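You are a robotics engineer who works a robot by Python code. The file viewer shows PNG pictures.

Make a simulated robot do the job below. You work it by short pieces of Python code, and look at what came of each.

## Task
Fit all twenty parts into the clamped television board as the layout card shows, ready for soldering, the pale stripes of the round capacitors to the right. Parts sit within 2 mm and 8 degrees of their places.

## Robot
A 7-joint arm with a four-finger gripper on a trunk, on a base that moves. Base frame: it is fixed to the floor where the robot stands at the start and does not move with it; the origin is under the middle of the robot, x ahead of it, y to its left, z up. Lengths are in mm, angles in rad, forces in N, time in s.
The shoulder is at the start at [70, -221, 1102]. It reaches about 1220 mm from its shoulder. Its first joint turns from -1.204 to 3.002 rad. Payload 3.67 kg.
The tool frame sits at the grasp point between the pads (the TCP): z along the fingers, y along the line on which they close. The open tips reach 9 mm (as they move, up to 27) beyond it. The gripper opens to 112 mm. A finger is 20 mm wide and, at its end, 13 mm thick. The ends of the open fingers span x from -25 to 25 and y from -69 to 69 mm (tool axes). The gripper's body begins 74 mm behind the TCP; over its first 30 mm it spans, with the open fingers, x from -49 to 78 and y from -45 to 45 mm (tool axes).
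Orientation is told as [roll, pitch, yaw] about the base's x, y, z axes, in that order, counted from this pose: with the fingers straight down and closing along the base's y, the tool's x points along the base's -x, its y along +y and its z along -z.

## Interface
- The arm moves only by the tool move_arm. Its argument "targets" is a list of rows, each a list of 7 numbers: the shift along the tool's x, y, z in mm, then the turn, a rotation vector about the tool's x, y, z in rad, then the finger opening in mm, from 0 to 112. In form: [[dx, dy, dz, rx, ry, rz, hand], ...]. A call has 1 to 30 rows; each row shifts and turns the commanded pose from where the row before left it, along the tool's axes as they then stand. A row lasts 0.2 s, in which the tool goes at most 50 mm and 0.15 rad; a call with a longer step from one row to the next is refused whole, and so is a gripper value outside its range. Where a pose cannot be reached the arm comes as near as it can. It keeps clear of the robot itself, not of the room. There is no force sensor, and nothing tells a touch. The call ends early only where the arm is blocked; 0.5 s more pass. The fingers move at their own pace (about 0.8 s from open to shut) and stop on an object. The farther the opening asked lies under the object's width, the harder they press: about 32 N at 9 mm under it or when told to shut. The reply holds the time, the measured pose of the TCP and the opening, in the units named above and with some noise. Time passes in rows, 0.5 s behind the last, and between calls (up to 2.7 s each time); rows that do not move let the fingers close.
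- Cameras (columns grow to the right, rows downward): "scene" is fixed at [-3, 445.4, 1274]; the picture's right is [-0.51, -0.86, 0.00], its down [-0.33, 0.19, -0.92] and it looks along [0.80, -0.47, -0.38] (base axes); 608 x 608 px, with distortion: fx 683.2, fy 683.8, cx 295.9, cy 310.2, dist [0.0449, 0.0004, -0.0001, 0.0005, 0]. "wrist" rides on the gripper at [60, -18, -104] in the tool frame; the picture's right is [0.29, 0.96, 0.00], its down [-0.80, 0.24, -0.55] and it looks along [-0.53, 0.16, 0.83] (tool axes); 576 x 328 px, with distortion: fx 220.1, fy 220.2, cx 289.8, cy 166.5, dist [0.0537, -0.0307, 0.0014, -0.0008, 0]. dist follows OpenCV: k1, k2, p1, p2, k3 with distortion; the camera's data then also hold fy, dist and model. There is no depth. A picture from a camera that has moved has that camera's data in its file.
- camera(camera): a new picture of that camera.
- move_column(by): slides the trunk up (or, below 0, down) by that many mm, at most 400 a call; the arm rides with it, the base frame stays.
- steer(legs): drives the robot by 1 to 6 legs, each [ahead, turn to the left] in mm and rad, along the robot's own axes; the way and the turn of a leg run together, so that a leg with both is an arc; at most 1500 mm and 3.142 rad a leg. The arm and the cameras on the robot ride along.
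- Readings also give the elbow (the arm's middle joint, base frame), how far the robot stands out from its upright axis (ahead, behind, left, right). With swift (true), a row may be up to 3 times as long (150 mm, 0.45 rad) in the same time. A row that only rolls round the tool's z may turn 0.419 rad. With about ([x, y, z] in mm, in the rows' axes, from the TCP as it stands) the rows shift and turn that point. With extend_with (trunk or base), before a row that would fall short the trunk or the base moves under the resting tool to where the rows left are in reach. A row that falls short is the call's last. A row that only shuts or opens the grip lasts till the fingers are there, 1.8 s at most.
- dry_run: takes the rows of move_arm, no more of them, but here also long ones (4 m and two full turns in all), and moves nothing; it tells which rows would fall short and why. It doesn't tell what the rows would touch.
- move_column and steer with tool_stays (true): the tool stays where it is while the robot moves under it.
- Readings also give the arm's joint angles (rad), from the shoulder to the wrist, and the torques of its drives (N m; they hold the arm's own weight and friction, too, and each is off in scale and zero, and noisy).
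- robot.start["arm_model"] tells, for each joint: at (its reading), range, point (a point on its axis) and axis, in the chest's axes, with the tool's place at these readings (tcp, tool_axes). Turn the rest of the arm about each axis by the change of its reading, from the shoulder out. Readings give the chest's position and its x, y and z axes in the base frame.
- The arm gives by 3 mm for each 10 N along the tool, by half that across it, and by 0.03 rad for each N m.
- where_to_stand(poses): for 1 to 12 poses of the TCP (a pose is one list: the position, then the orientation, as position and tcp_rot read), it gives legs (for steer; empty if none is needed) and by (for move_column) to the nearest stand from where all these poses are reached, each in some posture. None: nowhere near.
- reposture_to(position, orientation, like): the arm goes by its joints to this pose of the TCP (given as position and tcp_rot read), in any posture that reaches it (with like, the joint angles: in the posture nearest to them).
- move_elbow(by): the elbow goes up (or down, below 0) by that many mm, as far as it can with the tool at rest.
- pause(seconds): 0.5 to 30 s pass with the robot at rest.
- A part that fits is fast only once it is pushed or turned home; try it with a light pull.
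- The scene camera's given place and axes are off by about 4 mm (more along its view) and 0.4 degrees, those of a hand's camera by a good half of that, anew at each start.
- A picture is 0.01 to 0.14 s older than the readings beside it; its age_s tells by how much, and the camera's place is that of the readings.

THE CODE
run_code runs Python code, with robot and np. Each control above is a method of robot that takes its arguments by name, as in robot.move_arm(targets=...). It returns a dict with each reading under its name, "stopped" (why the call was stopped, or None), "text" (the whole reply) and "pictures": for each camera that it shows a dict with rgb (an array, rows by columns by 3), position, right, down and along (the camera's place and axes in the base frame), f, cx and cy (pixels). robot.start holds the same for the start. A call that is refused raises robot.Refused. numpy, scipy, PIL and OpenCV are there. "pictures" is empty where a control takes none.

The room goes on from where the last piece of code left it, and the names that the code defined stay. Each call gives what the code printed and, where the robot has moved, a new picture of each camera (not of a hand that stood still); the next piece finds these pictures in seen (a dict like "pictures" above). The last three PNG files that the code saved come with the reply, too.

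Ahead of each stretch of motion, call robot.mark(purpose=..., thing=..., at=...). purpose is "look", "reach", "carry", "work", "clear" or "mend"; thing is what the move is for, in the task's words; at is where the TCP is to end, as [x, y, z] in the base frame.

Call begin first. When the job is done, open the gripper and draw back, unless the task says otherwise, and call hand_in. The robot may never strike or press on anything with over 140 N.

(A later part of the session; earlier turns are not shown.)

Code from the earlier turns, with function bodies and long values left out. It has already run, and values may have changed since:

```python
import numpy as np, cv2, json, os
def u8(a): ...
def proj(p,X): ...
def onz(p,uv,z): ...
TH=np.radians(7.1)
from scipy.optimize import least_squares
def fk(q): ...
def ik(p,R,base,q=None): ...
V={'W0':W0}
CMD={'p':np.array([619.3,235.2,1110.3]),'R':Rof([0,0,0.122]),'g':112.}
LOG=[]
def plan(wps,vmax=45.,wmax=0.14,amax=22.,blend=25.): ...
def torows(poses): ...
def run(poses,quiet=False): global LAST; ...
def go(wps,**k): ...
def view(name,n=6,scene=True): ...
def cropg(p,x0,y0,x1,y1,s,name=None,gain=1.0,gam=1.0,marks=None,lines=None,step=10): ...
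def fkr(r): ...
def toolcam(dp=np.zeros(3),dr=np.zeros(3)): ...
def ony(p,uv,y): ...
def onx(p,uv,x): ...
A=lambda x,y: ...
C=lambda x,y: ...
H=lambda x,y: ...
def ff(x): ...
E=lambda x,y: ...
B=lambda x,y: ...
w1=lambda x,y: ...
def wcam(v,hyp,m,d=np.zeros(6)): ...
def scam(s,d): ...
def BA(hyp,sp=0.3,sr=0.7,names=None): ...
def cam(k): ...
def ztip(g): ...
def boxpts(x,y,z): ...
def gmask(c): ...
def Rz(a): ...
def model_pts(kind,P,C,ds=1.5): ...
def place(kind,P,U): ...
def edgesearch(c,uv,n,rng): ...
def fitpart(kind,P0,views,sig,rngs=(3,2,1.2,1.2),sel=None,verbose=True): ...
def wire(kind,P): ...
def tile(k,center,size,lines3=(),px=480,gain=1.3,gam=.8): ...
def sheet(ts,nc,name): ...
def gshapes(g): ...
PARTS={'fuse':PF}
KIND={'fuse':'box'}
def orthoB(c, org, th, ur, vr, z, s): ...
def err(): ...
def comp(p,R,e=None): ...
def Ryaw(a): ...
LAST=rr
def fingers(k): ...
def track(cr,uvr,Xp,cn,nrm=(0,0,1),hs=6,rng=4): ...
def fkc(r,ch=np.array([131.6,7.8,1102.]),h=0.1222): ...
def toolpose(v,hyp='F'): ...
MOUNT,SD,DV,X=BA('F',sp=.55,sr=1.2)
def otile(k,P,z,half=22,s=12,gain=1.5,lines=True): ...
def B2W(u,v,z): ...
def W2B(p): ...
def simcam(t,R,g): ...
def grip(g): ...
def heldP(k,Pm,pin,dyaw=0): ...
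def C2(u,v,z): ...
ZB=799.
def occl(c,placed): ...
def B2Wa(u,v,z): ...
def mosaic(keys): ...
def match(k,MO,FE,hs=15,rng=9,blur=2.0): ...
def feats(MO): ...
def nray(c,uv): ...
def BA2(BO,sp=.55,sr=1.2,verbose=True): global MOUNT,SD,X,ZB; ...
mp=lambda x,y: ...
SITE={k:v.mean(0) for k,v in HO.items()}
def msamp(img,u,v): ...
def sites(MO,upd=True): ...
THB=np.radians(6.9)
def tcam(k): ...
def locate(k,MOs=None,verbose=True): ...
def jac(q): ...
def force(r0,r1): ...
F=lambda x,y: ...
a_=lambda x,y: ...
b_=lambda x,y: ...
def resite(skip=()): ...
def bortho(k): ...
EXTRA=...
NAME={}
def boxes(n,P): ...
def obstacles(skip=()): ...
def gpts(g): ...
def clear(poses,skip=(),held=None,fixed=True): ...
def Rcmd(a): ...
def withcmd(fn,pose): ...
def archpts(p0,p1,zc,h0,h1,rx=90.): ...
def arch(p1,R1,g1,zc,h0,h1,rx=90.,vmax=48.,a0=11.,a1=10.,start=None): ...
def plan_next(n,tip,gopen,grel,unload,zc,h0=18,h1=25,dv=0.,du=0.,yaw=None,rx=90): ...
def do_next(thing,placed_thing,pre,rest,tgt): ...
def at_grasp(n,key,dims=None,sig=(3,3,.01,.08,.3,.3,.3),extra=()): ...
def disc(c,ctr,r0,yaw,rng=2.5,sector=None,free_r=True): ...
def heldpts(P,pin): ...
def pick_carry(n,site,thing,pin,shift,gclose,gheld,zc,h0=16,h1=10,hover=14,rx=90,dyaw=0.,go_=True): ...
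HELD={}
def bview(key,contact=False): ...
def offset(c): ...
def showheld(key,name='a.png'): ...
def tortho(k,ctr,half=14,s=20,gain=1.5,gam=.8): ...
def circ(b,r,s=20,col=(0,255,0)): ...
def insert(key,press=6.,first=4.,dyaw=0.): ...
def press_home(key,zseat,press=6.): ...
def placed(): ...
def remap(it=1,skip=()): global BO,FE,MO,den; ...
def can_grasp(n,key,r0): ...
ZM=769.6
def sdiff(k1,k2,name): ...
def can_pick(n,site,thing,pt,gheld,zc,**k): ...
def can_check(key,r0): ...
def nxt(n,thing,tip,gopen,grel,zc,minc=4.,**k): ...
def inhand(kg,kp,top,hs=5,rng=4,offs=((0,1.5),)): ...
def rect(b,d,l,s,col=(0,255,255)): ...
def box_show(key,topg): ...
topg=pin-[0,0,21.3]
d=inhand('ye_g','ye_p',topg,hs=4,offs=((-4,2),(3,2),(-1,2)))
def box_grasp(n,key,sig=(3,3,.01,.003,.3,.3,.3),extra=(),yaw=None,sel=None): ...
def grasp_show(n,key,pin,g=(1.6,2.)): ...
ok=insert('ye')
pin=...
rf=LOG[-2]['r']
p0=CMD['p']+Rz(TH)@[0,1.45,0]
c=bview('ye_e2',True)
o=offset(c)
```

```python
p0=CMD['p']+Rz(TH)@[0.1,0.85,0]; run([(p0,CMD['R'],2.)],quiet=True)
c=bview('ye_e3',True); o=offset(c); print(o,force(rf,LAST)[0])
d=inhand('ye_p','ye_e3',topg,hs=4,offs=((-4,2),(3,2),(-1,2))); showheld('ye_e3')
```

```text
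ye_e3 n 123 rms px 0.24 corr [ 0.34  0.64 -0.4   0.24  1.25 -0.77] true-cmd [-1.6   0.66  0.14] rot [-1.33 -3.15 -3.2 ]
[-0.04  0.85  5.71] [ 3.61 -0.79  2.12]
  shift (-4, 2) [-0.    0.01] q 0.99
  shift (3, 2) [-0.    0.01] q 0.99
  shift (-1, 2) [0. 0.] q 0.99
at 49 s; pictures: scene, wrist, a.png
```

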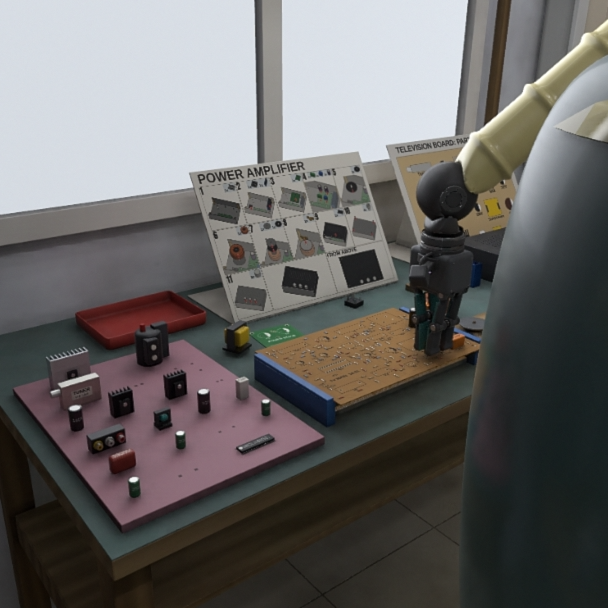

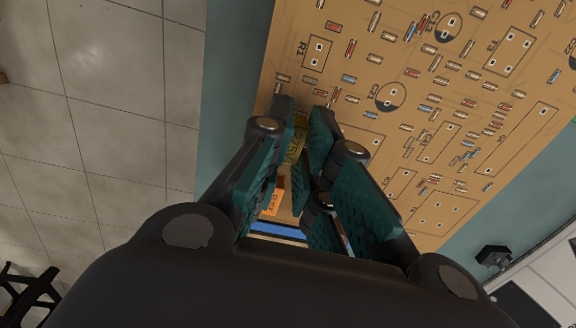

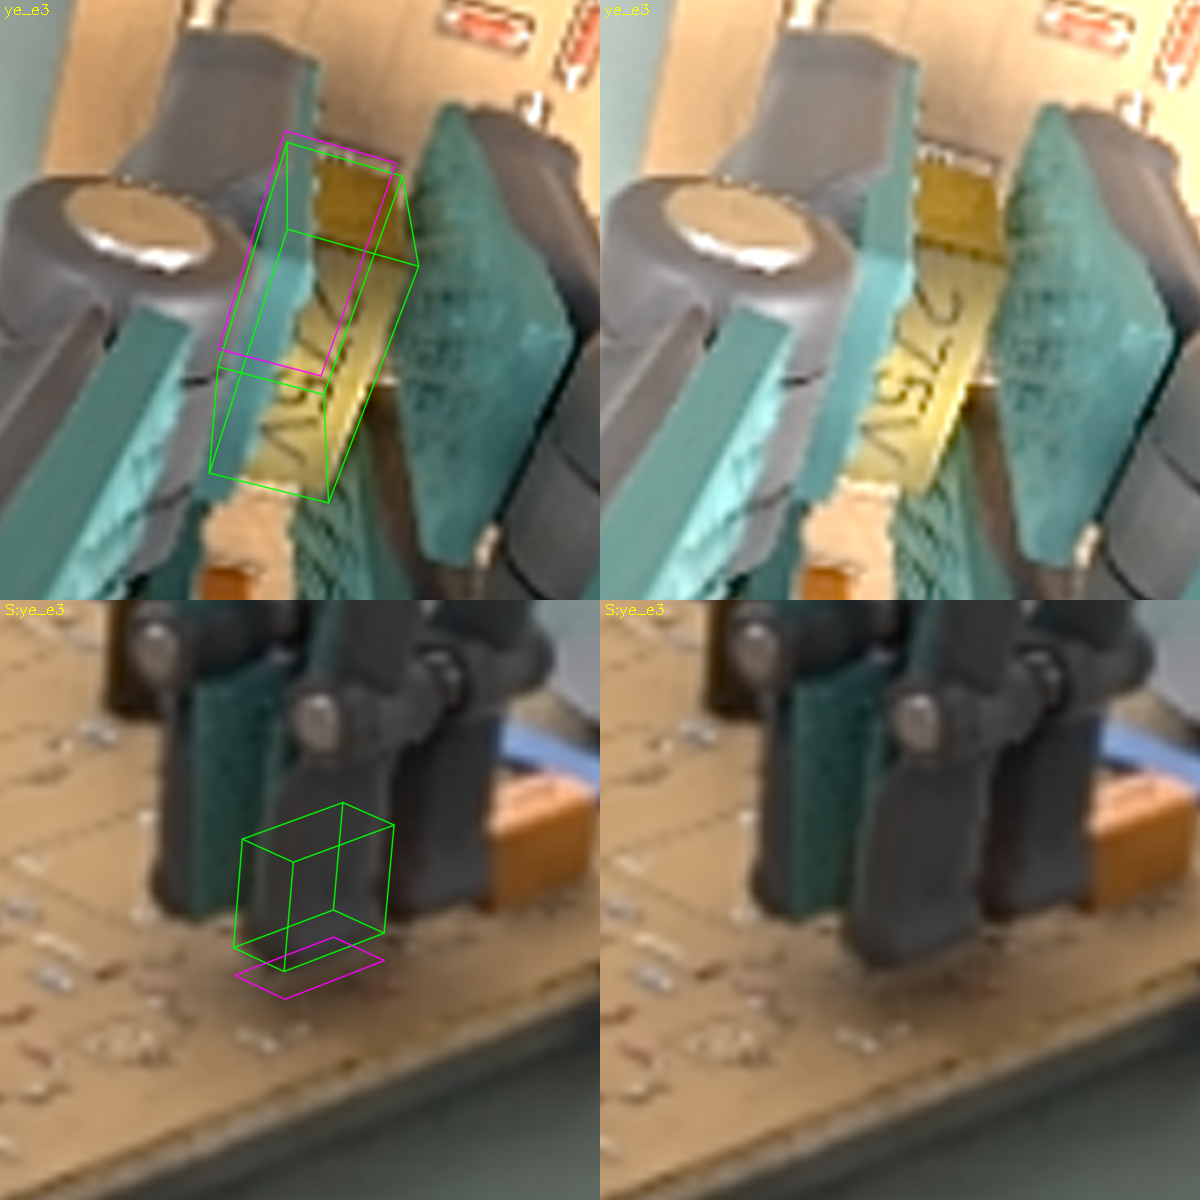

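```python
robot.mark(purpose='work',thing=HELD['thing'],at=(cam('ye_e3')['t']-[0,0,5.7]).tolist())
p0=CMD['p']+Rz(TH)@[0,-.3,0]; run([(p0-[0,0,1.8],CMD['R'],2.),(p0-[0,0,3.6],CMD['R'],2.)],quiet=True)
c=bview('ye_e4',True); o=offset(c); print(o,force(rf,LAST)[0])
if o[2]<4.6: print(press_home('ye',c['t'][2]-o[2]))
```

```text
ye_e4 n 120 rms px 0.24 corr [ 0.29 -0.27  0.03  1.14  0.35 -1.28] true-cmd [-1.71  1.11  1.44] rot [ 0.06 -4.03 -3.13]
[-0.05  1.05  3.42] [ 3.55 -1.78  4.18]
ye_s n 119 rms px 0.25 corr [-0.73  0.42  0.1   0.42  1.32 -0.03] true-cmd [-1.51  1.16  6.31] rot [-0.28 -0.79 -2.92]
pressed: offset [0.04 1.07 0.31] force [ 0.84 -1.14 14.  ] grip 12.1
True
at 51 s; pictures: scene, wrist
```

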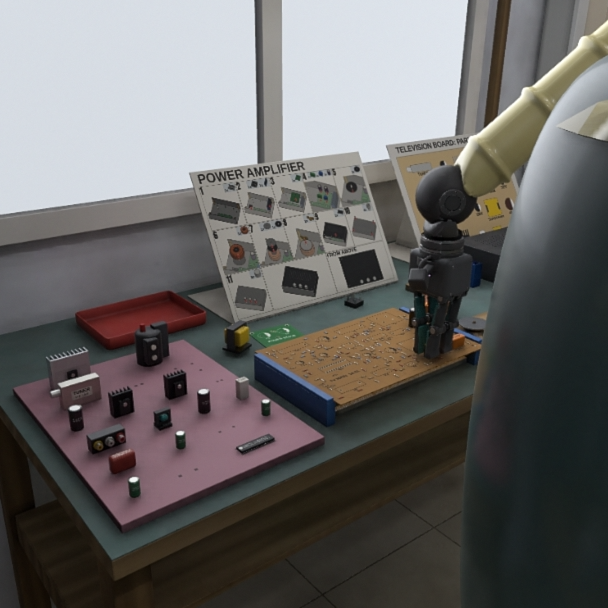

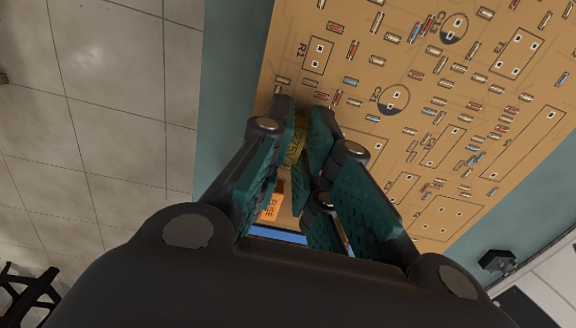

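```python
placed(); BIAS=np.array([0.05,.3,0])
def insert(key,press=6.,first=2.2,dyaw=0.,L=6.):
    c=cam(key+'_p'); off=offset(c)-BIAS; rf=LAST; HELD['rf']=rf; R_=Rz(dyaw)@CMD['R']; g=CMD['g']; seat=c['t']-Rz(TH)@off
    e=c['t']-CMD['p']; e2=np.r_[.55*e[:2]+.45*np.array(ETYP),-1.]; pc=seat-e2; z0=CMD['p'][2]; z1=pc[2]+first
    robot.mark(purpose='carry',thing=HELD['thing'],at=seat.tolist())
    run([(np.r_[pc[:2],z0+(z1-z0)*f],R_,g) for f in (.2,.62,1.)],quiet=True)
    for i in range(4):
        c=bview(key+'_e%d'%i,True); o=offset(c); F=force(rf,LAST)[0]; print('entered: offset',o,'force',F)
        if o[2]<L-.75: return press_home(key,c['t'][2]-o[2],press)
        d=o-BIAS
        if i==3 or np.hypot(*d[:2])<.3: break
        robot.mark(purpose='mend',thing=HELD['thing'],at=seat.tolist())
        p0=CMD['p']-Rz(TH)@[d[0],d[1],0]; run([(p0+[0,0,2.5],R_,g),(p0,R_,g)],quiet=True)
    print('NOT IN - stopping'); return False
ETYP=[-1.5,.95]
if nxt('red','red 1600V capacitor',8,27,22,872,h0=18,h1=20): pin=box_grasp('red','re_g')
```

```text
17 rows; clearances {'yellow': 4.8, 'red': 6.3, 'mat': 7.4, 'board': 9.3}
released, opening 22.3
t 55.2 rows 17 pos [715.8, 261.2, 803.5] err [-2.32  1.48 -1.3 ] rot err mrad [-3.96  1.29 -1.14] grip 26.4 stopped None
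  xyz [716.09 260.1  769.6 ] yaw 7.8 dims [12.09 31.41 19.22] rms 0.96 n [108]
vs map [ 0.07 -0.72] in tool [-0.55  0.45 34.57] true-cmd [-2.55  1.06 -0.64]
at 55 s; pictures: scene, wrist, a.png
```

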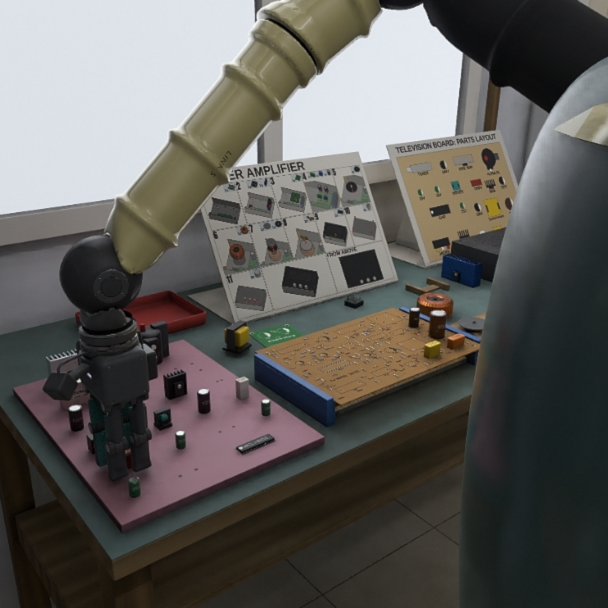

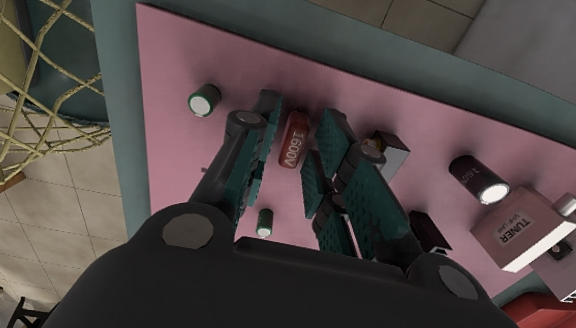

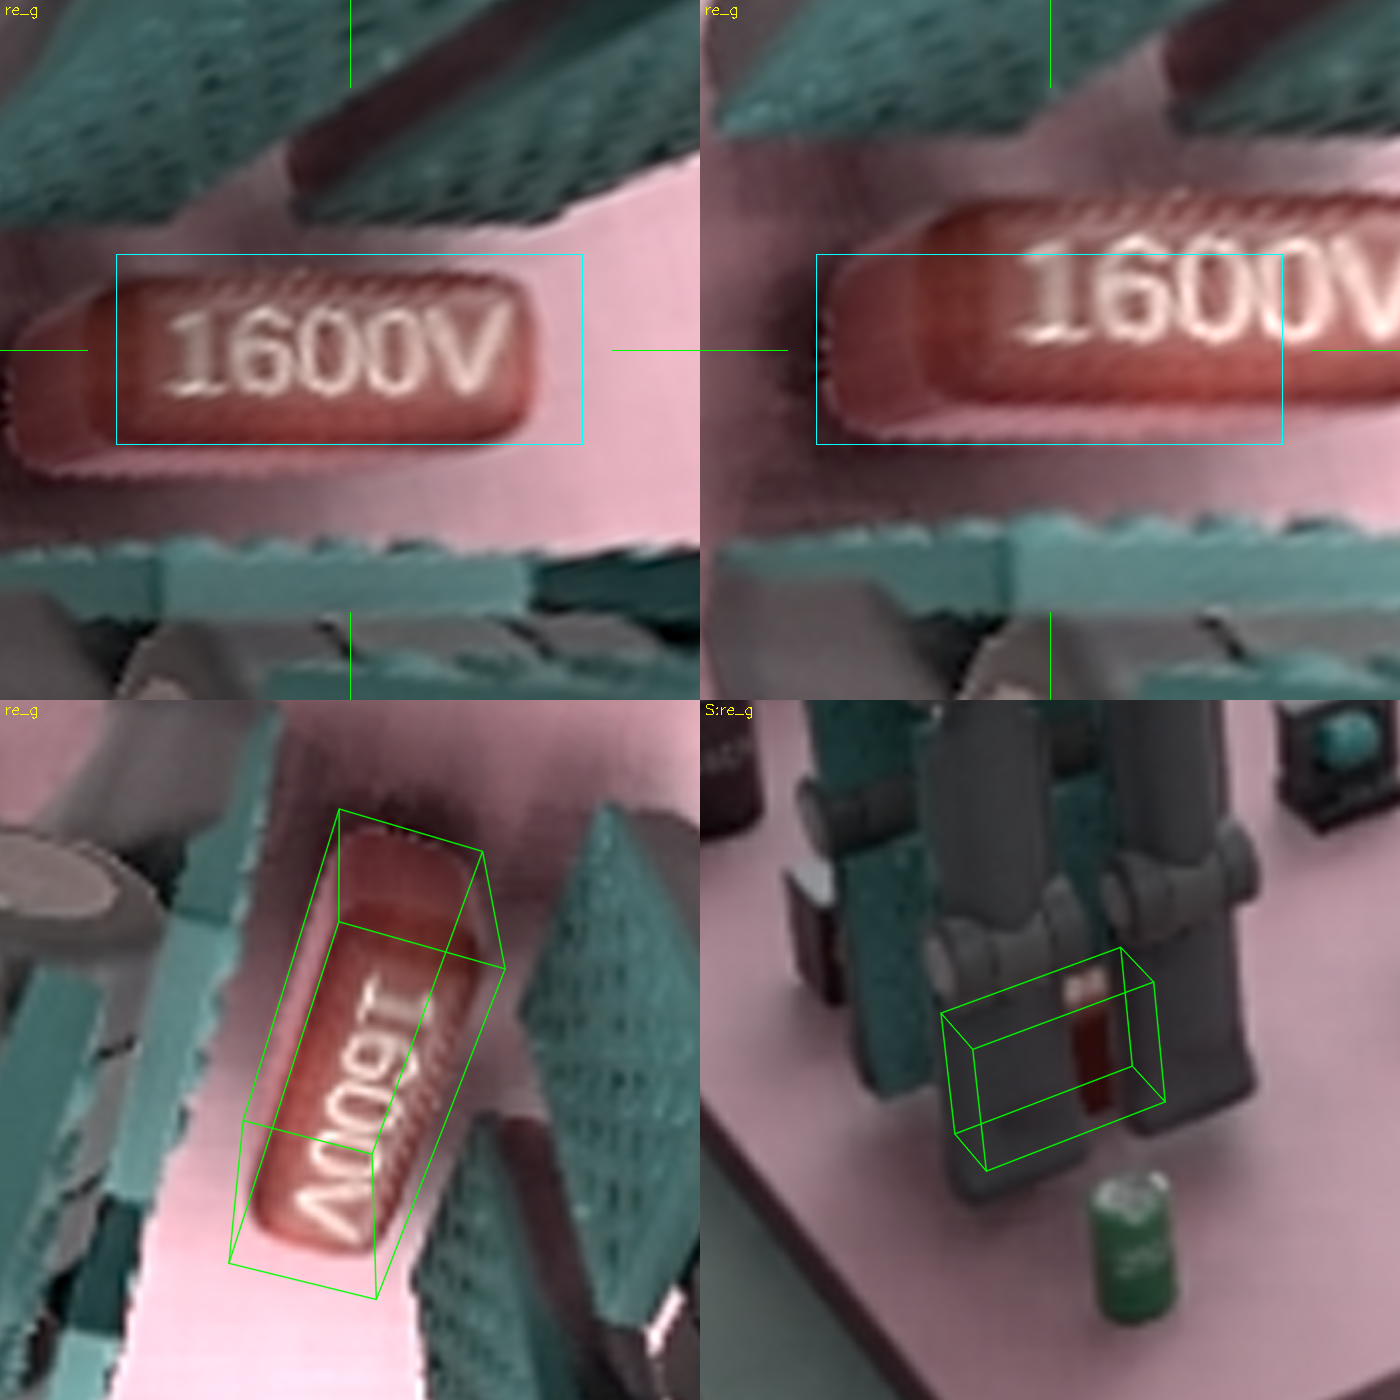

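```python
def sil_edges(P,C,ds=1.2):
    R=Rz(P[3]); Cl=R.T@(C-P[:3])-[0,0,P[6]/2]; hs=np.array(P[4:7])/2-P[7]; out=[]
    for ax in range(3):
        a,b=[i for i in range(3) if i!=ax]
        for sa in(1,-1):
            for sb_ in(1,-1):
                if (sa*Cl[a]>hs[a]+P[7])!=(sb_*Cl[b]>hs[b]+P[7]):
                    for t in np.linspace(-.85,.85,max(3,int(2*hs[ax]/ds))):
                        u=np.zeros(3);u[ax]=t;u[a]=sa;u[b]=sb_; e=np.zeros(3);e[ax]=1; out.append(np.r_[u,e])
    return np.array(out)
def sil_place(P,U,C):
    R=Rz(P[3]); hs=np.array(P[4:7])/2-P[7]; Xi=P[:3]+(U[:,:3]*hs+[0,0,P[6]/2])@R.T; e=U[:,3:]@R.T; n=np.cross(e,Xi-C); n/=np.linalg.norm(n,axis=1,keepdims=True)
    n*=np.sign((n*((U[:,:3]*(1-U[:,3:]))@R.T)).sum(1))[:,None]; return Xi+P[7]*n
def fitround(P0,views,sig,rngs=(3,2,1.2,1.2),sel=None,show=None):
    P0=np.array(P0,float); P=P0.copy(); sig=np.array(sig,float); cs=[cam(k) for k in views]; ms=[gmask(c) for c in cs]
    for rng in rngs:
        dat=[]
        for c,mk in zip(cs,ms):
            U=sil_edges(P,c['position'])
            if sel is not None: U=U[sel(U)]
            Xw=sil_place(P,U,c['position']); uv=proj(c,Xw); tg=proj(c,Xw+.1*U[:,3:]@Rz(P[3]).T)-uv; tg/=np.linalg.norm(tg,axis=1,keepdims=True)+1e-9; n=np.c_[-tg[:,1],tg[:,0]]
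            hh,ww=mk.shape; ok=(uv[:,0]>2)&(uv[:,0]<ww-3)&(uv[:,1]>2)&(uv[:,1]<hh-3); ok[ok]&=mk[uv[ok,1].round().astype(int),uv[ok,0].round().astype(int)]==0
            if ok.sum()<3: continue
            U,uv,n=U[ok],uv[ok],n[ok]; t,st=edgesearch(c,uv,n,rng); dat.append((c,U,uv+t[:,None]*n,n,np.clip(st/15,0,1)))
        s=least_squares(lambda x:np.r_[np.concatenate([((proj(c,sil_place(P0+x*sig,U,c['position']))-q)*n).sum(1)*w/.5 for c,U,q,n,w in dat]),x],(P-P0)/sig,loss='cauchy'); P=P0+s.x*sig
    print('  xyz',P[:3],'yaw %.1f'%np.degrees(P[3]),'dims',P[4:],'rms %.2f'%(np.sqrt(np.mean(s.fun**2))*.5),[len(d[1]) for d in dat])
    if show:
        sheet([tile(k,P[:3]+[0,0,P[6]/2],max(50,P[5]*1.6),[np.array([q,q+.25]) for q in sil_place(P,sil_edges(P,c['position']),c['position'])],px=480,gain=1.6) for k,c in zip(views,cs)],3,show)
    return P
print(X['redtxt'],X['fusetxt'])
Pr=fitround(np.r_[PARTS['red'][:3],THB,13,32,23,3],['or_h','or_g','S:S0','W0','W1'],[2,2,.3,.005,1,1,2,1],show='b.png')
Py=fitround(np.r_[734.7,112.3,ZM,THB,12,26,21.3,1],['or_h','S:S0','W0','W1'],[2,2,.3,.005,1,1,2,1])
Q=fitround(np.r_[Pr[:2],ZM,THB,Pr[4:]],['re_g'],[2,2,.01,.005,.2,.2,.1,.1],show='a.png'); c=cam('re_g'); print(c['Rt'].T@(Q[:3]-c['t']))
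Q2=fitround(Py,['ye_g'],[2,2,.01,.005,.2,.2,.1,.1]); c=cam('ye_g'); print(c['Rt'].T@(Q2[:3]-c['t']))
```

```text
[716.32 261.85 793.11] [669.5  194.94 786.9 ]
  xyz [715.17 260.64 769.86] yaw 6.9 dims [ 9.96 31.39 24.08  3.22] rms 0.40 [74, 74, 74, 74, 74]
  xyz [734.55 112.19 768.78] yaw 6.8 dims [12.29 26.29 22.6   1.65] rms 0.39 [40, 80, 80, 80]
  xyz [714.97 261.72 769.6 ] yaw 7.0 dims [10.68 31.45 24.09  3.2 ] rms 0.73 [74]
[ 1.19 -0.47 34.56]
  xyz [734.48 112.61 768.78] yaw 6.8 dims [11.85 25.77 22.56  1.66] rms 0.38 [82]
[ 0.85 -0.02 35.36]
at 55 s; pictures: b.png, a.png
```

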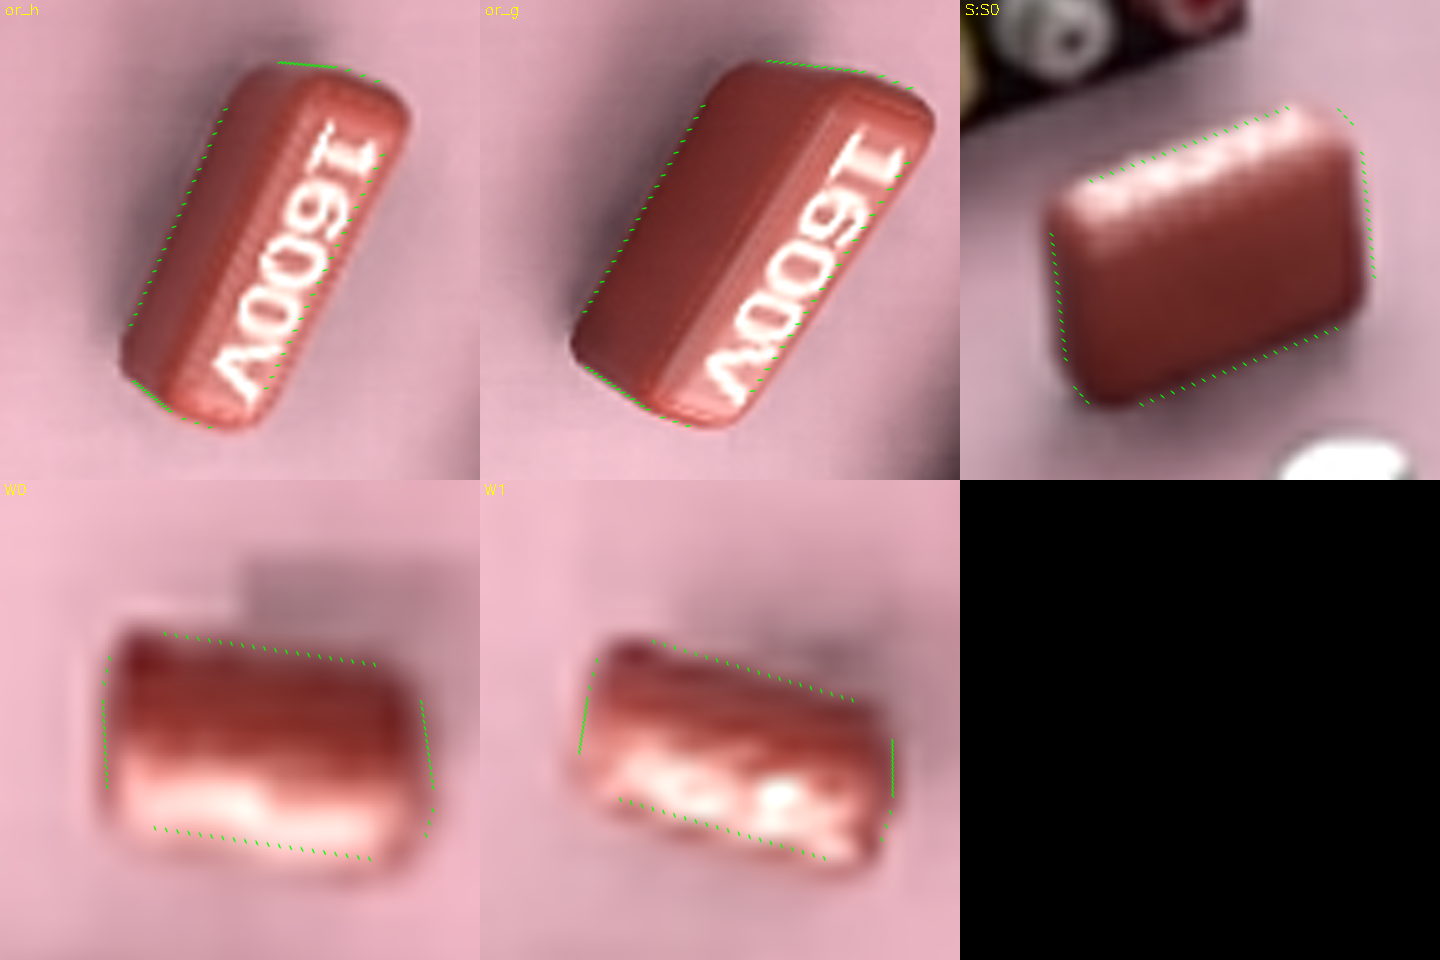

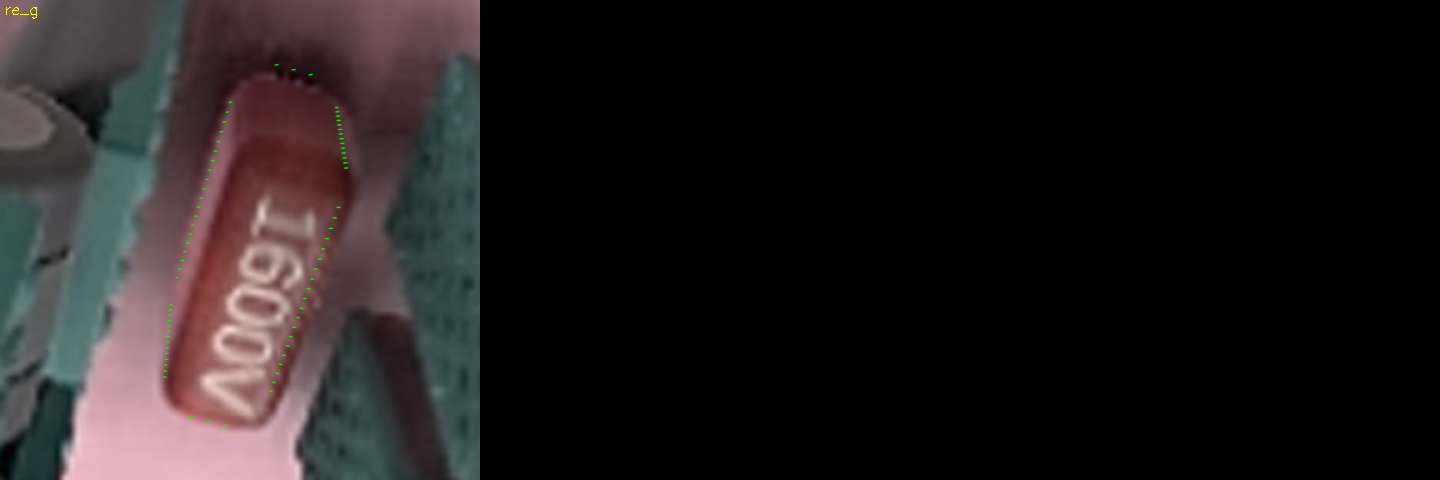

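```python
PARTS['red'][4:]=[13,32,23.5]
pin=np.array([.1,.35,34.57]); topg=pin-[0,0,23.5]
pick_carry('red','red','red 1600V capacitor',pin,(0,0),2,13,872,h0=26,h1=14,hover=12)
c=bview('re_p'); d=inhand('re_g','re_p',topg,hs=4,offs=((-6,2),(3,2),(-1,2)))
HELD['pin'][:2]+=np.median(d,0)[:2]; box_show('re',topg)
```

```text
17 rows; clearances {'mat': 0.2, 'board': 3.8}
closed 12.9
t 59.5 rows 17 pos [825.4, -211.1, 844.1] err [-3.21  1.04 -0.82] rot err mrad [-2.96  1.41 -1.14] grip 12.9 stopped None
re_p n 66 rms px 0.23 corr [-0.03 -0.27  0.03  0.19 -0.04 -0.31] true-cmd [-2.62  0.27 -0.9 ] rot [-4.5   0.18 -3.69]
  shift (-6, 2) [ 0.03 -0.  ] q 0.91
  shift (3, 2) [ 0.01 -0.04] q 0.87
  shift (-1, 2) [-0.    0.01] q 0.93
offset [-1.2  -0.54 12.  ]
at 60 s; pictures: scene, wrist, a.png
```

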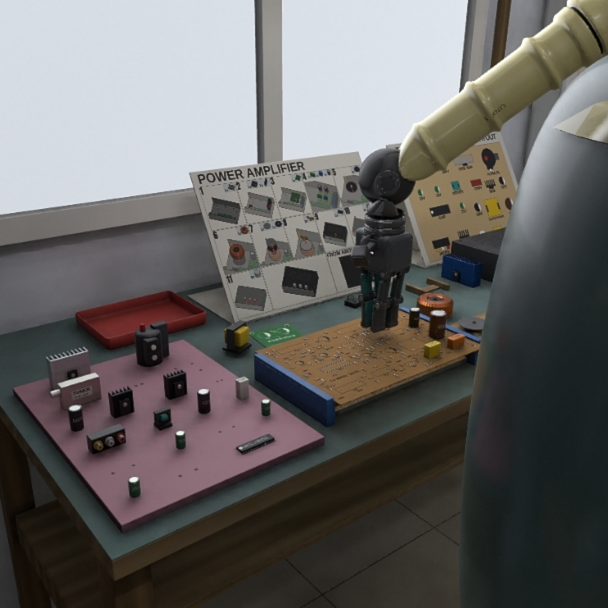

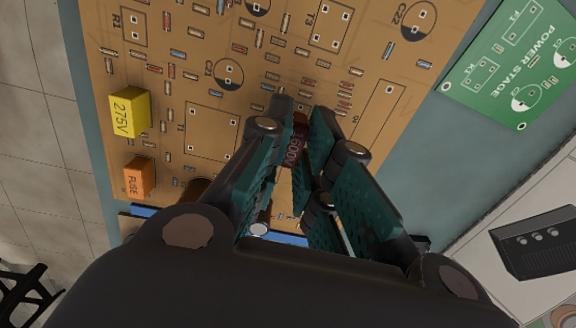

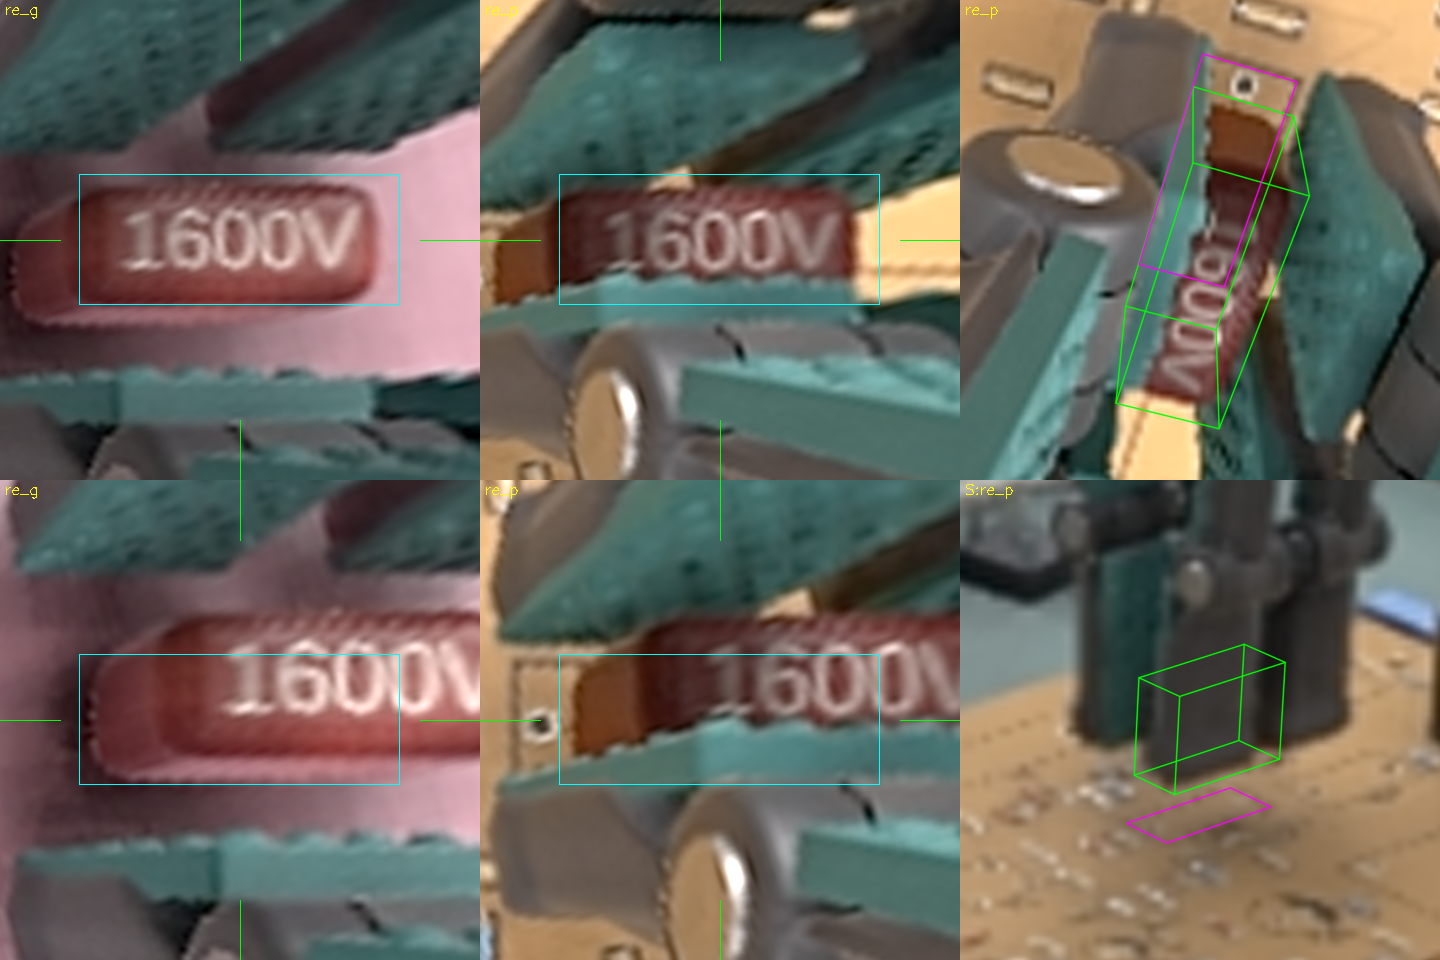

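```python
ok=insert('re'); print(ok)
PARTS['sink1'][4:]=[15,30,36]; PARTS['sink2'][4:]=[15,30,36]
def fortho(k,P,du,half=25,s=12,gain=2.5):
    c=cam(k); t=half-(np.arange(int(2*half*s))+.5)/s; Yy,Zz=np.meshgrid(t,t+half-6); Xw=P[:3]+np.stack([np.full_like(Yy,du),Yy,Zz],-1)@Rz(P[3]).T; uv=proj(c,Xw).astype(np.float32)
    b=u8(255*np.clip(cv2.remap(c['rgb'].astype(np.float32),uv[...,0],uv[...,1],cv2.INTER_CUBIC)*gain/255,0,1)**.7).copy()
    for z in range(0,int(2*half-6),5): r_=int((2*half-6-z)*s); cv2.line(b,(0,r_),(20,r_),(0,255,0),1); cv2.putText(b,str(z),(22,r_+4),0,.45,(0,255,0),1)
    cv2.line(b,(int(half*s),0),(int(half*s),30),(0,255,0),1); cv2.putText(b,k,(60,14),0,.5,(255,255,0),1); return b
S2=fitpart('box',PARTS['sink2'],['ye_g','S:S0','W0','W1'],[2,2,.1,.005,.5,.5,1]); S1=fitpart('box',PARTS['sink1'],['or_h','or_g','S:S0','W0','W1'],[2,2,.1,.005,.5,.5,1])
sheet([fortho('ye_g',S2,-7),fortho('ye_g',S2,-11.5),tile('ye_g',S2[:3]+[0,0,18],70,wire('box',S2),px=600,gain=3),tile('k3_g',S2[:3]+[0,0,10],60,px=600,gain=3)],2,'a.png')
print(W2B(X['screw1'])-W2B(S1[:3]))
```

```text
re_e0 n 64 rms px 0.23 corr [ 0.12 -1.47  0.18  0.64 -0.91  0.18] true-cmd [-1.91  0.08  0.9 ] rot [-4.49 -3.14 -0.89]
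entered: offset [ 0.31 -0.23  4.1 ] force [ 0.67 -0.7   3.91]
re_s n 61 rms px 0.25 corr [-0.04 -0.84 -0.15  1.17 -0.56 -0.35] true-cmd [-1.82  0.5   5.67] rot [-3.78 -0.98 -0.78]
pressed: offset [ 0.38  0.21 -0.33] force [-1.85 -2.   17.17] grip 12.9
True
  xyz [856.83 137.57 769.62] yaw 6.8 dims [14.06 29.6  35.59] rms 0.41 n [130, 130, 130, 130]
  xyz [846.57 221.41 769.52] yaw 7.9 dims [12.79 30.   35.74] rms 0.42 n [130, 118, 130, 130, 130]
[-11.17  -0.42  19.12]
at 61 s; pictures: scene, wrist, a.png
```

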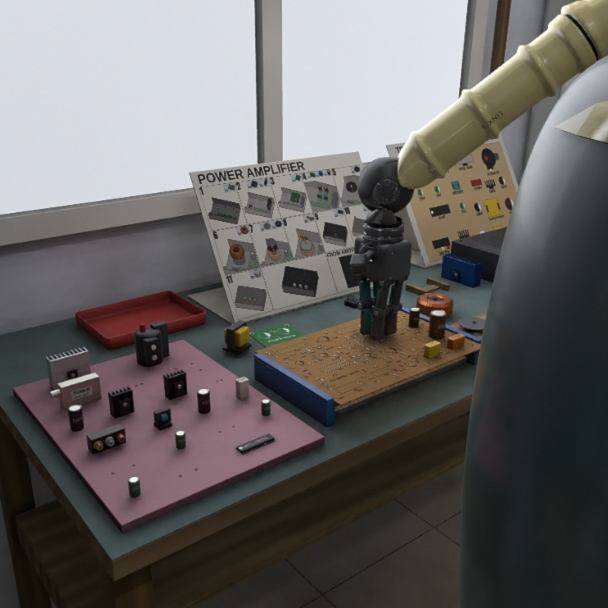

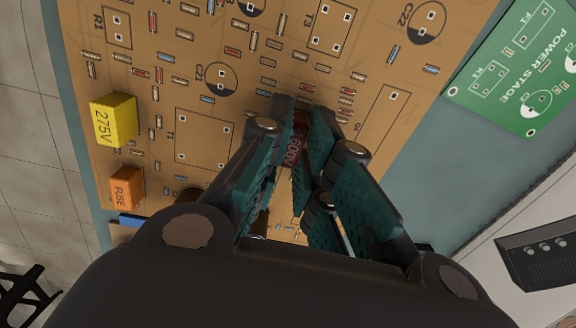

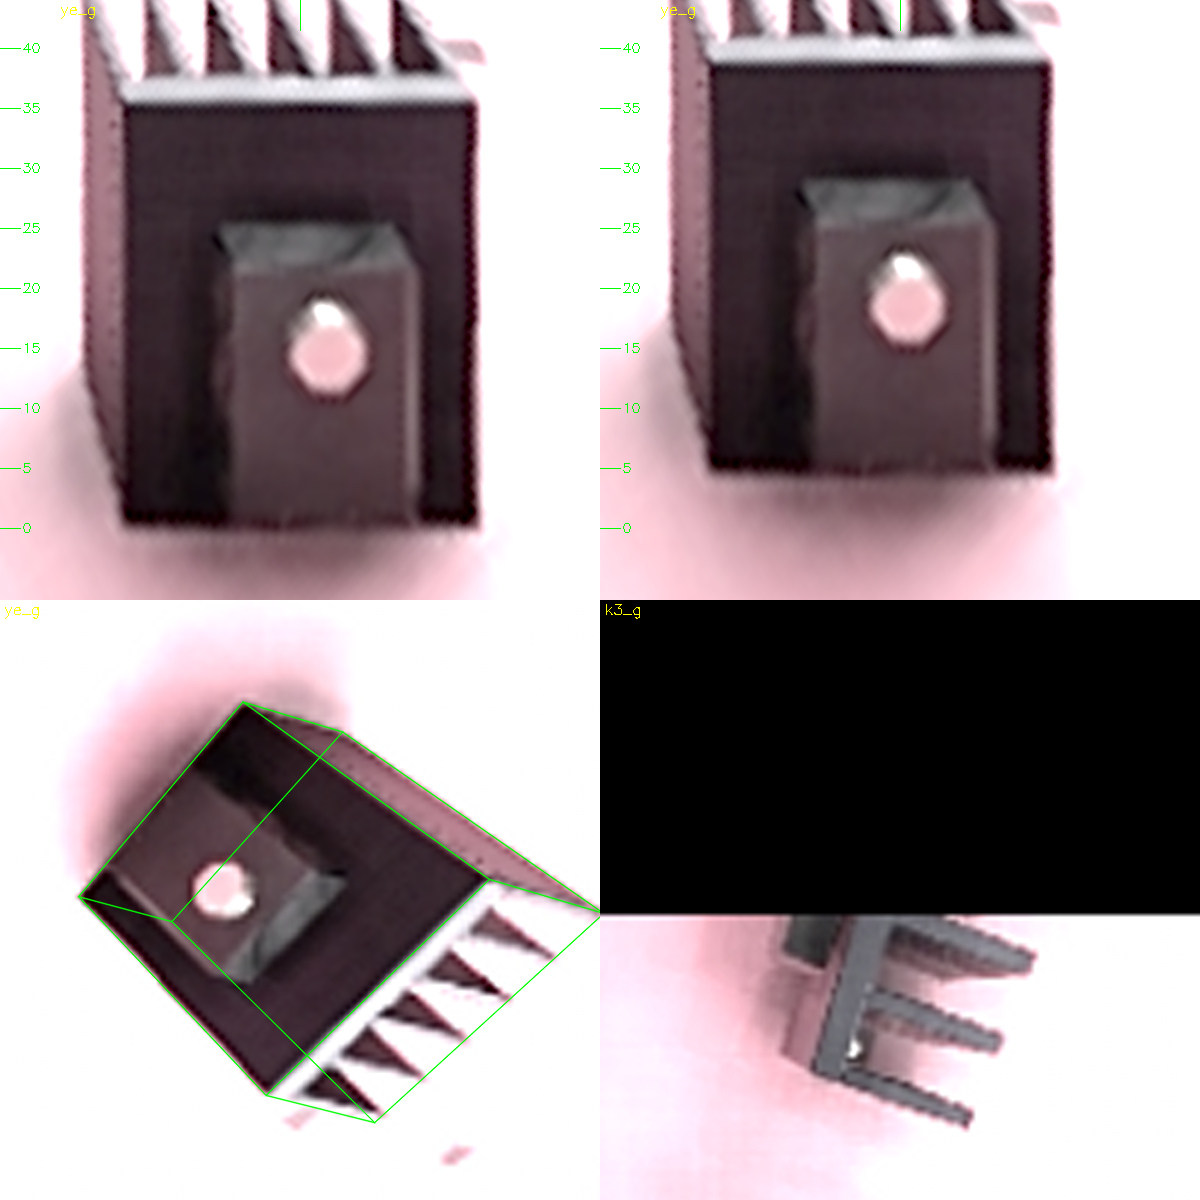

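```python
placed(); PARTS['sink2'][:2]=S2[:2]; PARTS['sink1'][:2]=[847.2,221.4]
EXTRA['sink1']=EXTRA['sink2']=[(-9.8,0,3,4.6,15,25.5)]; EM=np.array([-2.3,1.0,-.4]); EB=np.array([-1.8,.7,-.9]); ETYP=[-1.6,.75]
if nxt('sink2','black heat sink',27.8,27,23,880,h0=20,h1=18,minc=4):
    view('s2_g'); c=cam('s2_g'); pin=c['Rt'].T@(PARTS['sink2'][:3]-c['t']); print(pin,c['t']-CMD['p']); grasp_show('sink2','s2_g',pin,g=(2.5,2.5))
```

```text
13 rows; clearances {'sink2': 1.7, 'red': 4.3, 'board': 8.8}
TOO CLOSE, not moving
at 61 s; pictures: none, as the robot has not moved
```

```python
if nxt('sink2','black heat sink',27.8,29,23,880,h0=20,h1=18,minc=4):
    view('s2_g'); c=cam('s2_g'); pin=c['Rt'].T@(PARTS['sink2'][:3]-c['t']); print(pin,c['t']-CMD['p']); grasp_show('sink2','s2_g',pin,g=(2.5,2.5))
```

```text
13 rows; clearances {'sink2': 2.2, 'red': 4.3, 'board': 8.8}
released, opening 23.3
t 65.0 rows 13 pos [856.4, 137.6, 822.4] err [-2.73  1.03 -1.93] rot err mrad [1.52 5.97 2.86] grip 28.4 stopped None
[-0.48  0.25 53.3 ] [-2.36  1.5  -1.43]
at 65 s; pictures: scene, wrist, a.png
```

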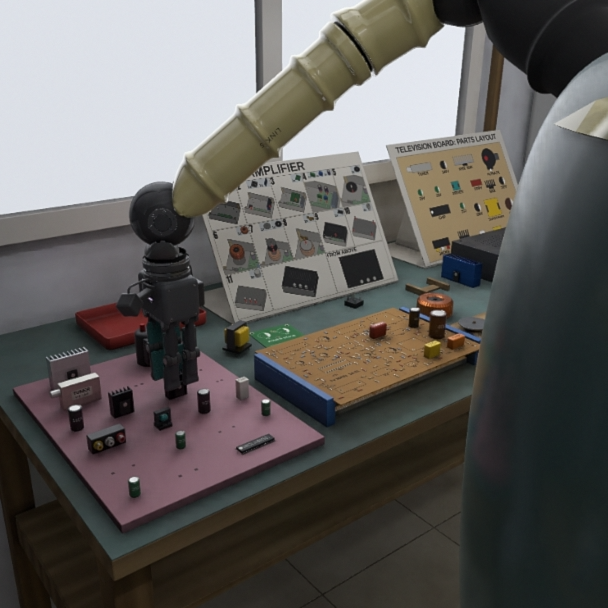

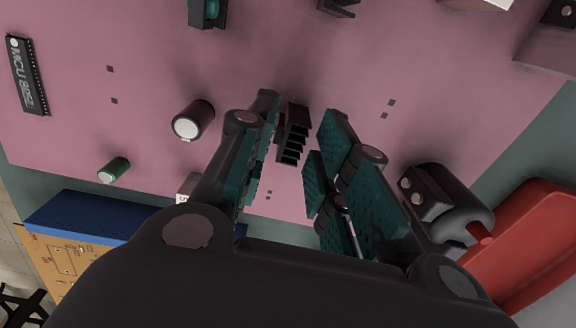

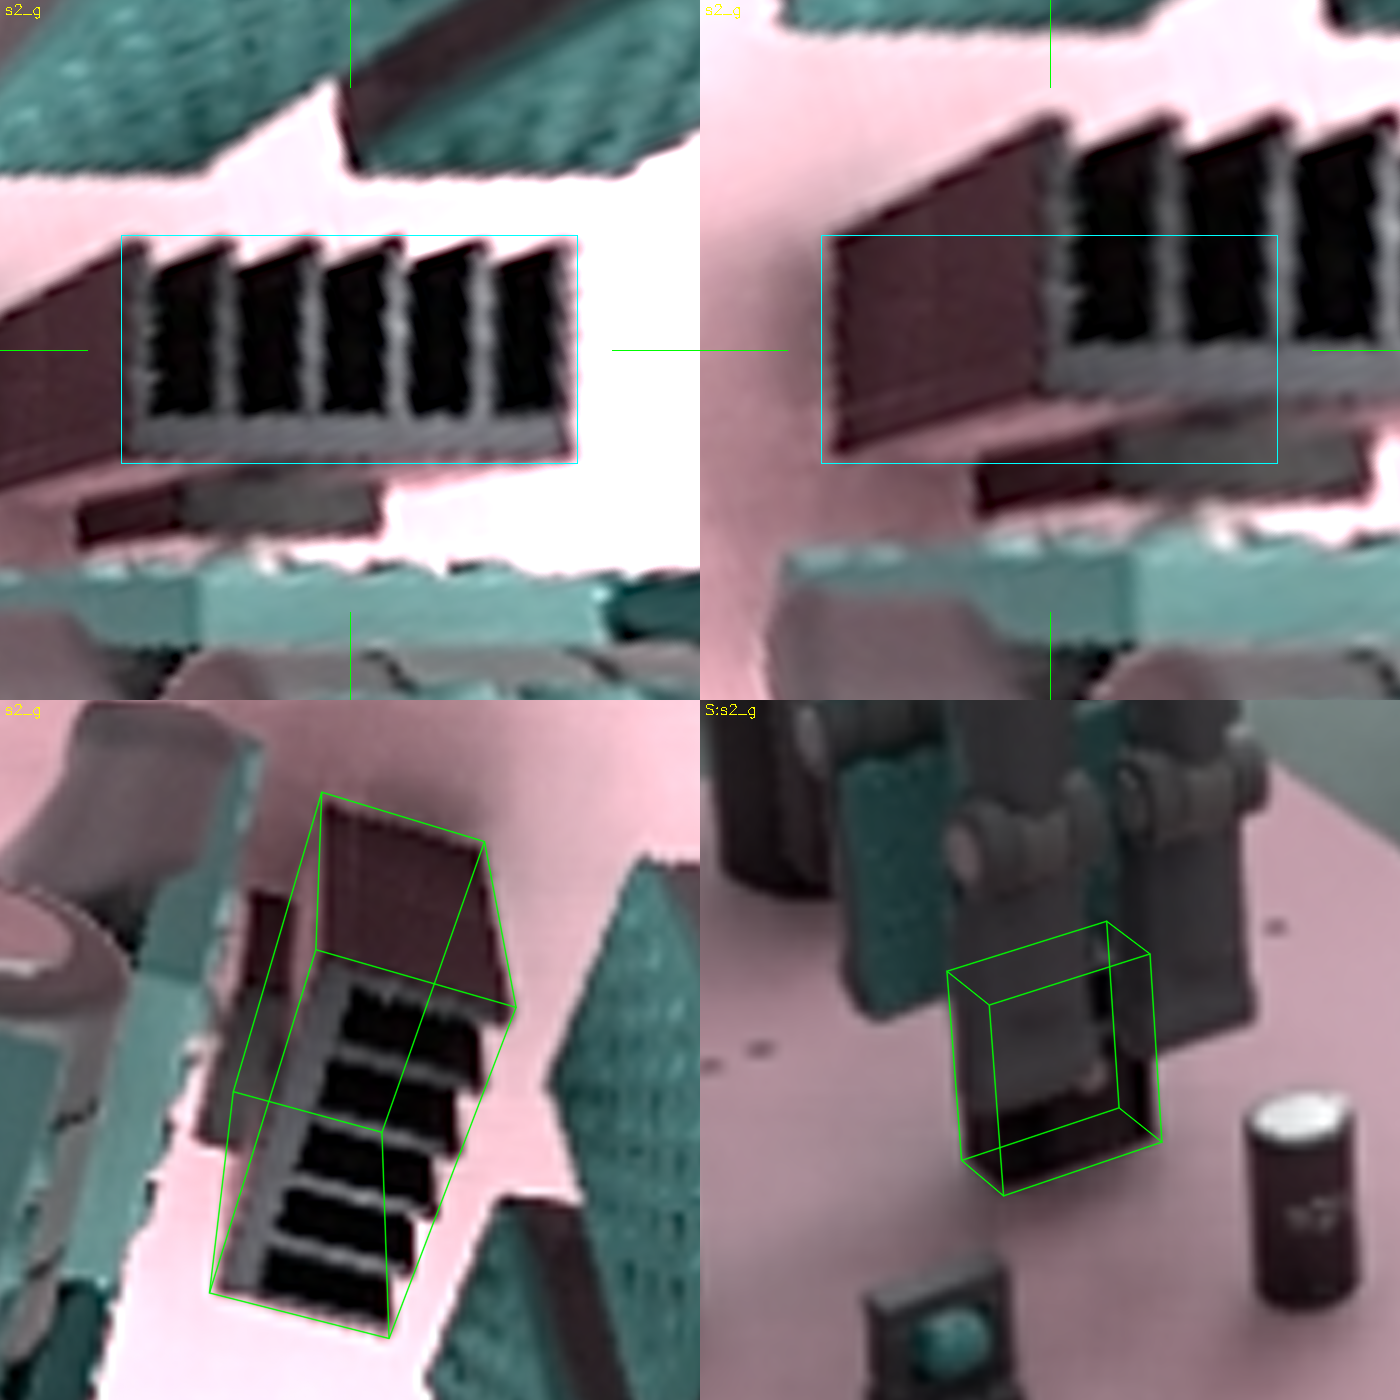

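```python
def relpose(k0,k1):
    c0=cam(k0); g0=cv2.GaussianBlur(V[k0]['rgb'].mean(2),(0,0),1); g1=cv2.GaussianBlur(V[k1]['rgb'].mean(2),(0,0),1); g1=g1*g0.mean()/g1.mean()
    mk=cv2.dilate(gmask(c0)|gmask(cam(k1)),np.ones((21,21),np.uint8)); mk[60:240,255:335]=1
    p=cv2.goodFeaturesToTrack(g0.astype(np.float32),120,.01,8,mask=(1-mk).astype(np.uint8)); q,st,_=cv2.calcOpticalFlowPyrLK(u8(g0*1.4),u8(g1*1.4),p,None,winSize=(13,13),maxLevel=1); p=p[st[:,0]>0,0]; q=q[st[:,0]>0,0]
    Xw=onz(c0,p,ZM+10); b=np.array([W2B(x) for x in Xw]); ok=(b[:,0]>-130)&(b[:,0]<300)&(b[:,1]<480); Xw,q=Xw[ok],q[ok]
    v=dict(V[k1]); v['prior']=(c0['t'],c0['Rt']); s=least_squares(lambda d:np.r_[((proj(wcam(v,'F',MOUNT,d),Xw)-q)/.2).ravel(),d/3],np.zeros(6),loss='cauchy')
    c1=wcam(v,'F',MOUNT,s.x); V[k1]['prior']=(c1['t'],c1['Rt']); DV[k1]=np.zeros(6); print('moved',s.x,'n',len(q)); return c1
def pick_carry(n,site,thing,pin,shift,gclose,gheld,zc,h0=16,h1=12,hover=12,rx=90,dyaw=0.,key=None,minc=4,gmax=None):
    """pin: base of the part in the tool as seen in view key_g; shift (tool axes) is made while still open"""
    P=PARTS[n]; shift=np.r_[shift,0][:3]; R_=Rz(dyaw)@CMD['R']; p1=CMD['p']+CMD['R']@shift; pre=[]; pin=np.array(pin,float); cg=cam(key+'_g'); Xb=cg['t']+cg['Rt']@pin; pin1=pin-shift
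    if np.linalg.norm(shift)>.05 or abs(dyaw)>1e-4: pre.append((p1,R_,CMD['g']))
    pre.append((p1,R_,float(gclose)))
    def pl(pin1):
        tgt=B2W(*SITE[site],ZB+hover)+Rz(TH)@BIAS-Ryaw(THB)@pin1; return tgt,arch(tgt-EB,Rcmd(THB),gclose,zc,h0,h1,rx=rx,a0=9,start=pre[-1])
    tgt,rest=pl(pin1); cl=withcmd(lambda:clear(rest[1:],skip=(n,),held=(gheld,np.vstack(heldpts(P,pin1)))),rest[0]); print(len(rest),'rows; clearances',cl)
    if any(d<minc for m,d in cl.items() if m not in('mat','board')) or cl.get('board',9)<1.5: print('TOO CLOSE, not moving'); return False
    robot.mark(purpose='reach',thing=thing,at=(p1+EM).tolist()); run(pre,quiet=True); print('closed',LAST['grip_width'])
    view(key+'_c'); c1=relpose(key+'_g',key+'_c'); pin1=c1['Rt'].T@(Xb-c1['t']); print('pin after closing',pin1)
    HELD.update(n=n,site=site,thing=thing,P=P,pin=pin1,kind=KIND[n])
    if abs(LAST['grip_width']-gheld)>2.2: print('UNEXPECTED OPENING'); return False
    tgt,rest=pl(pin1); robot.mark(purpose='carry',thing=thing,at=(tgt-[0,0,hover]).tolist()); run(rest)
    NAME[site]=n; PARTS.pop(n); KIND[site]=KIND[n]; return True
def inhand2(key,topg,offs,hs=4,rng=4):
    """follow the top's pattern from the grasp view to the hover view; the top now lies at the held height"""
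    zt=HELD['pin'][2]-HELD['P'][6]; out=[]
    for o in offs:
        Xq=topg+[o[0],o[1],0]; uv,q=track(tcam(key+'_g'),proj(tcam(key+'_g'),Xq),Xq,tcam(key+'_p'),hs=hs,rng=rng); ce=onz(tcam(key+'_p'),uv,zt)-[o[0],o[1],0]; print('  centre',ce[:2],'q %.2f'%q); out.append(ce)
    return np.median(out,0)[:2]
pin=np.array([-.83,.35,53.3]); topg=pin-[0,0,36]
if pick_carry('sink2','IC3','black heat sink',pin,(0,0,-1),4,15,905,h0=16,h1=24,key='s2'):
    c=bview('s2_p'); HELD['pin'][:2]=inhand2('s2',topg,((-8,4.5),(0,4.5),(8,4.5))); box_show('s2',topg)
```

```text
15 rows; clearances {'mat': 1.2, 'board': 3.8, 'C23': 9.3, 'red': 9.9}
closed 15.3
moved [ 0.4  -0.15  0.9  -2.84 -4.98 -0.19] n 82
pin after closing [-0.45 -0.27 54.2 ]
t 69.4 rows 15 pos [824.9, -253.4, 863.6] err [-2.58 -0.74 -0.94] rot err mrad [1.13 0.89 2.87] grip 15.3 stopped None
s2_p n 44 rms px 0.22 corr [-0.64 -0.01  0.1  -0.24 -0.24 -0.66] true-cmd [-3.33  0.09 -0.73] rot [-1.56 -0.57 -1.01]
  centre [-0.64  0.32] q 0.74
  centre [-0.33 -0.4 ] q 0.81
  centre [-0.79 -0.24] q 0.96
offset [-1.49 -0.4  12.17]
at 69 s; pictures: scene, wrist, a.png
```

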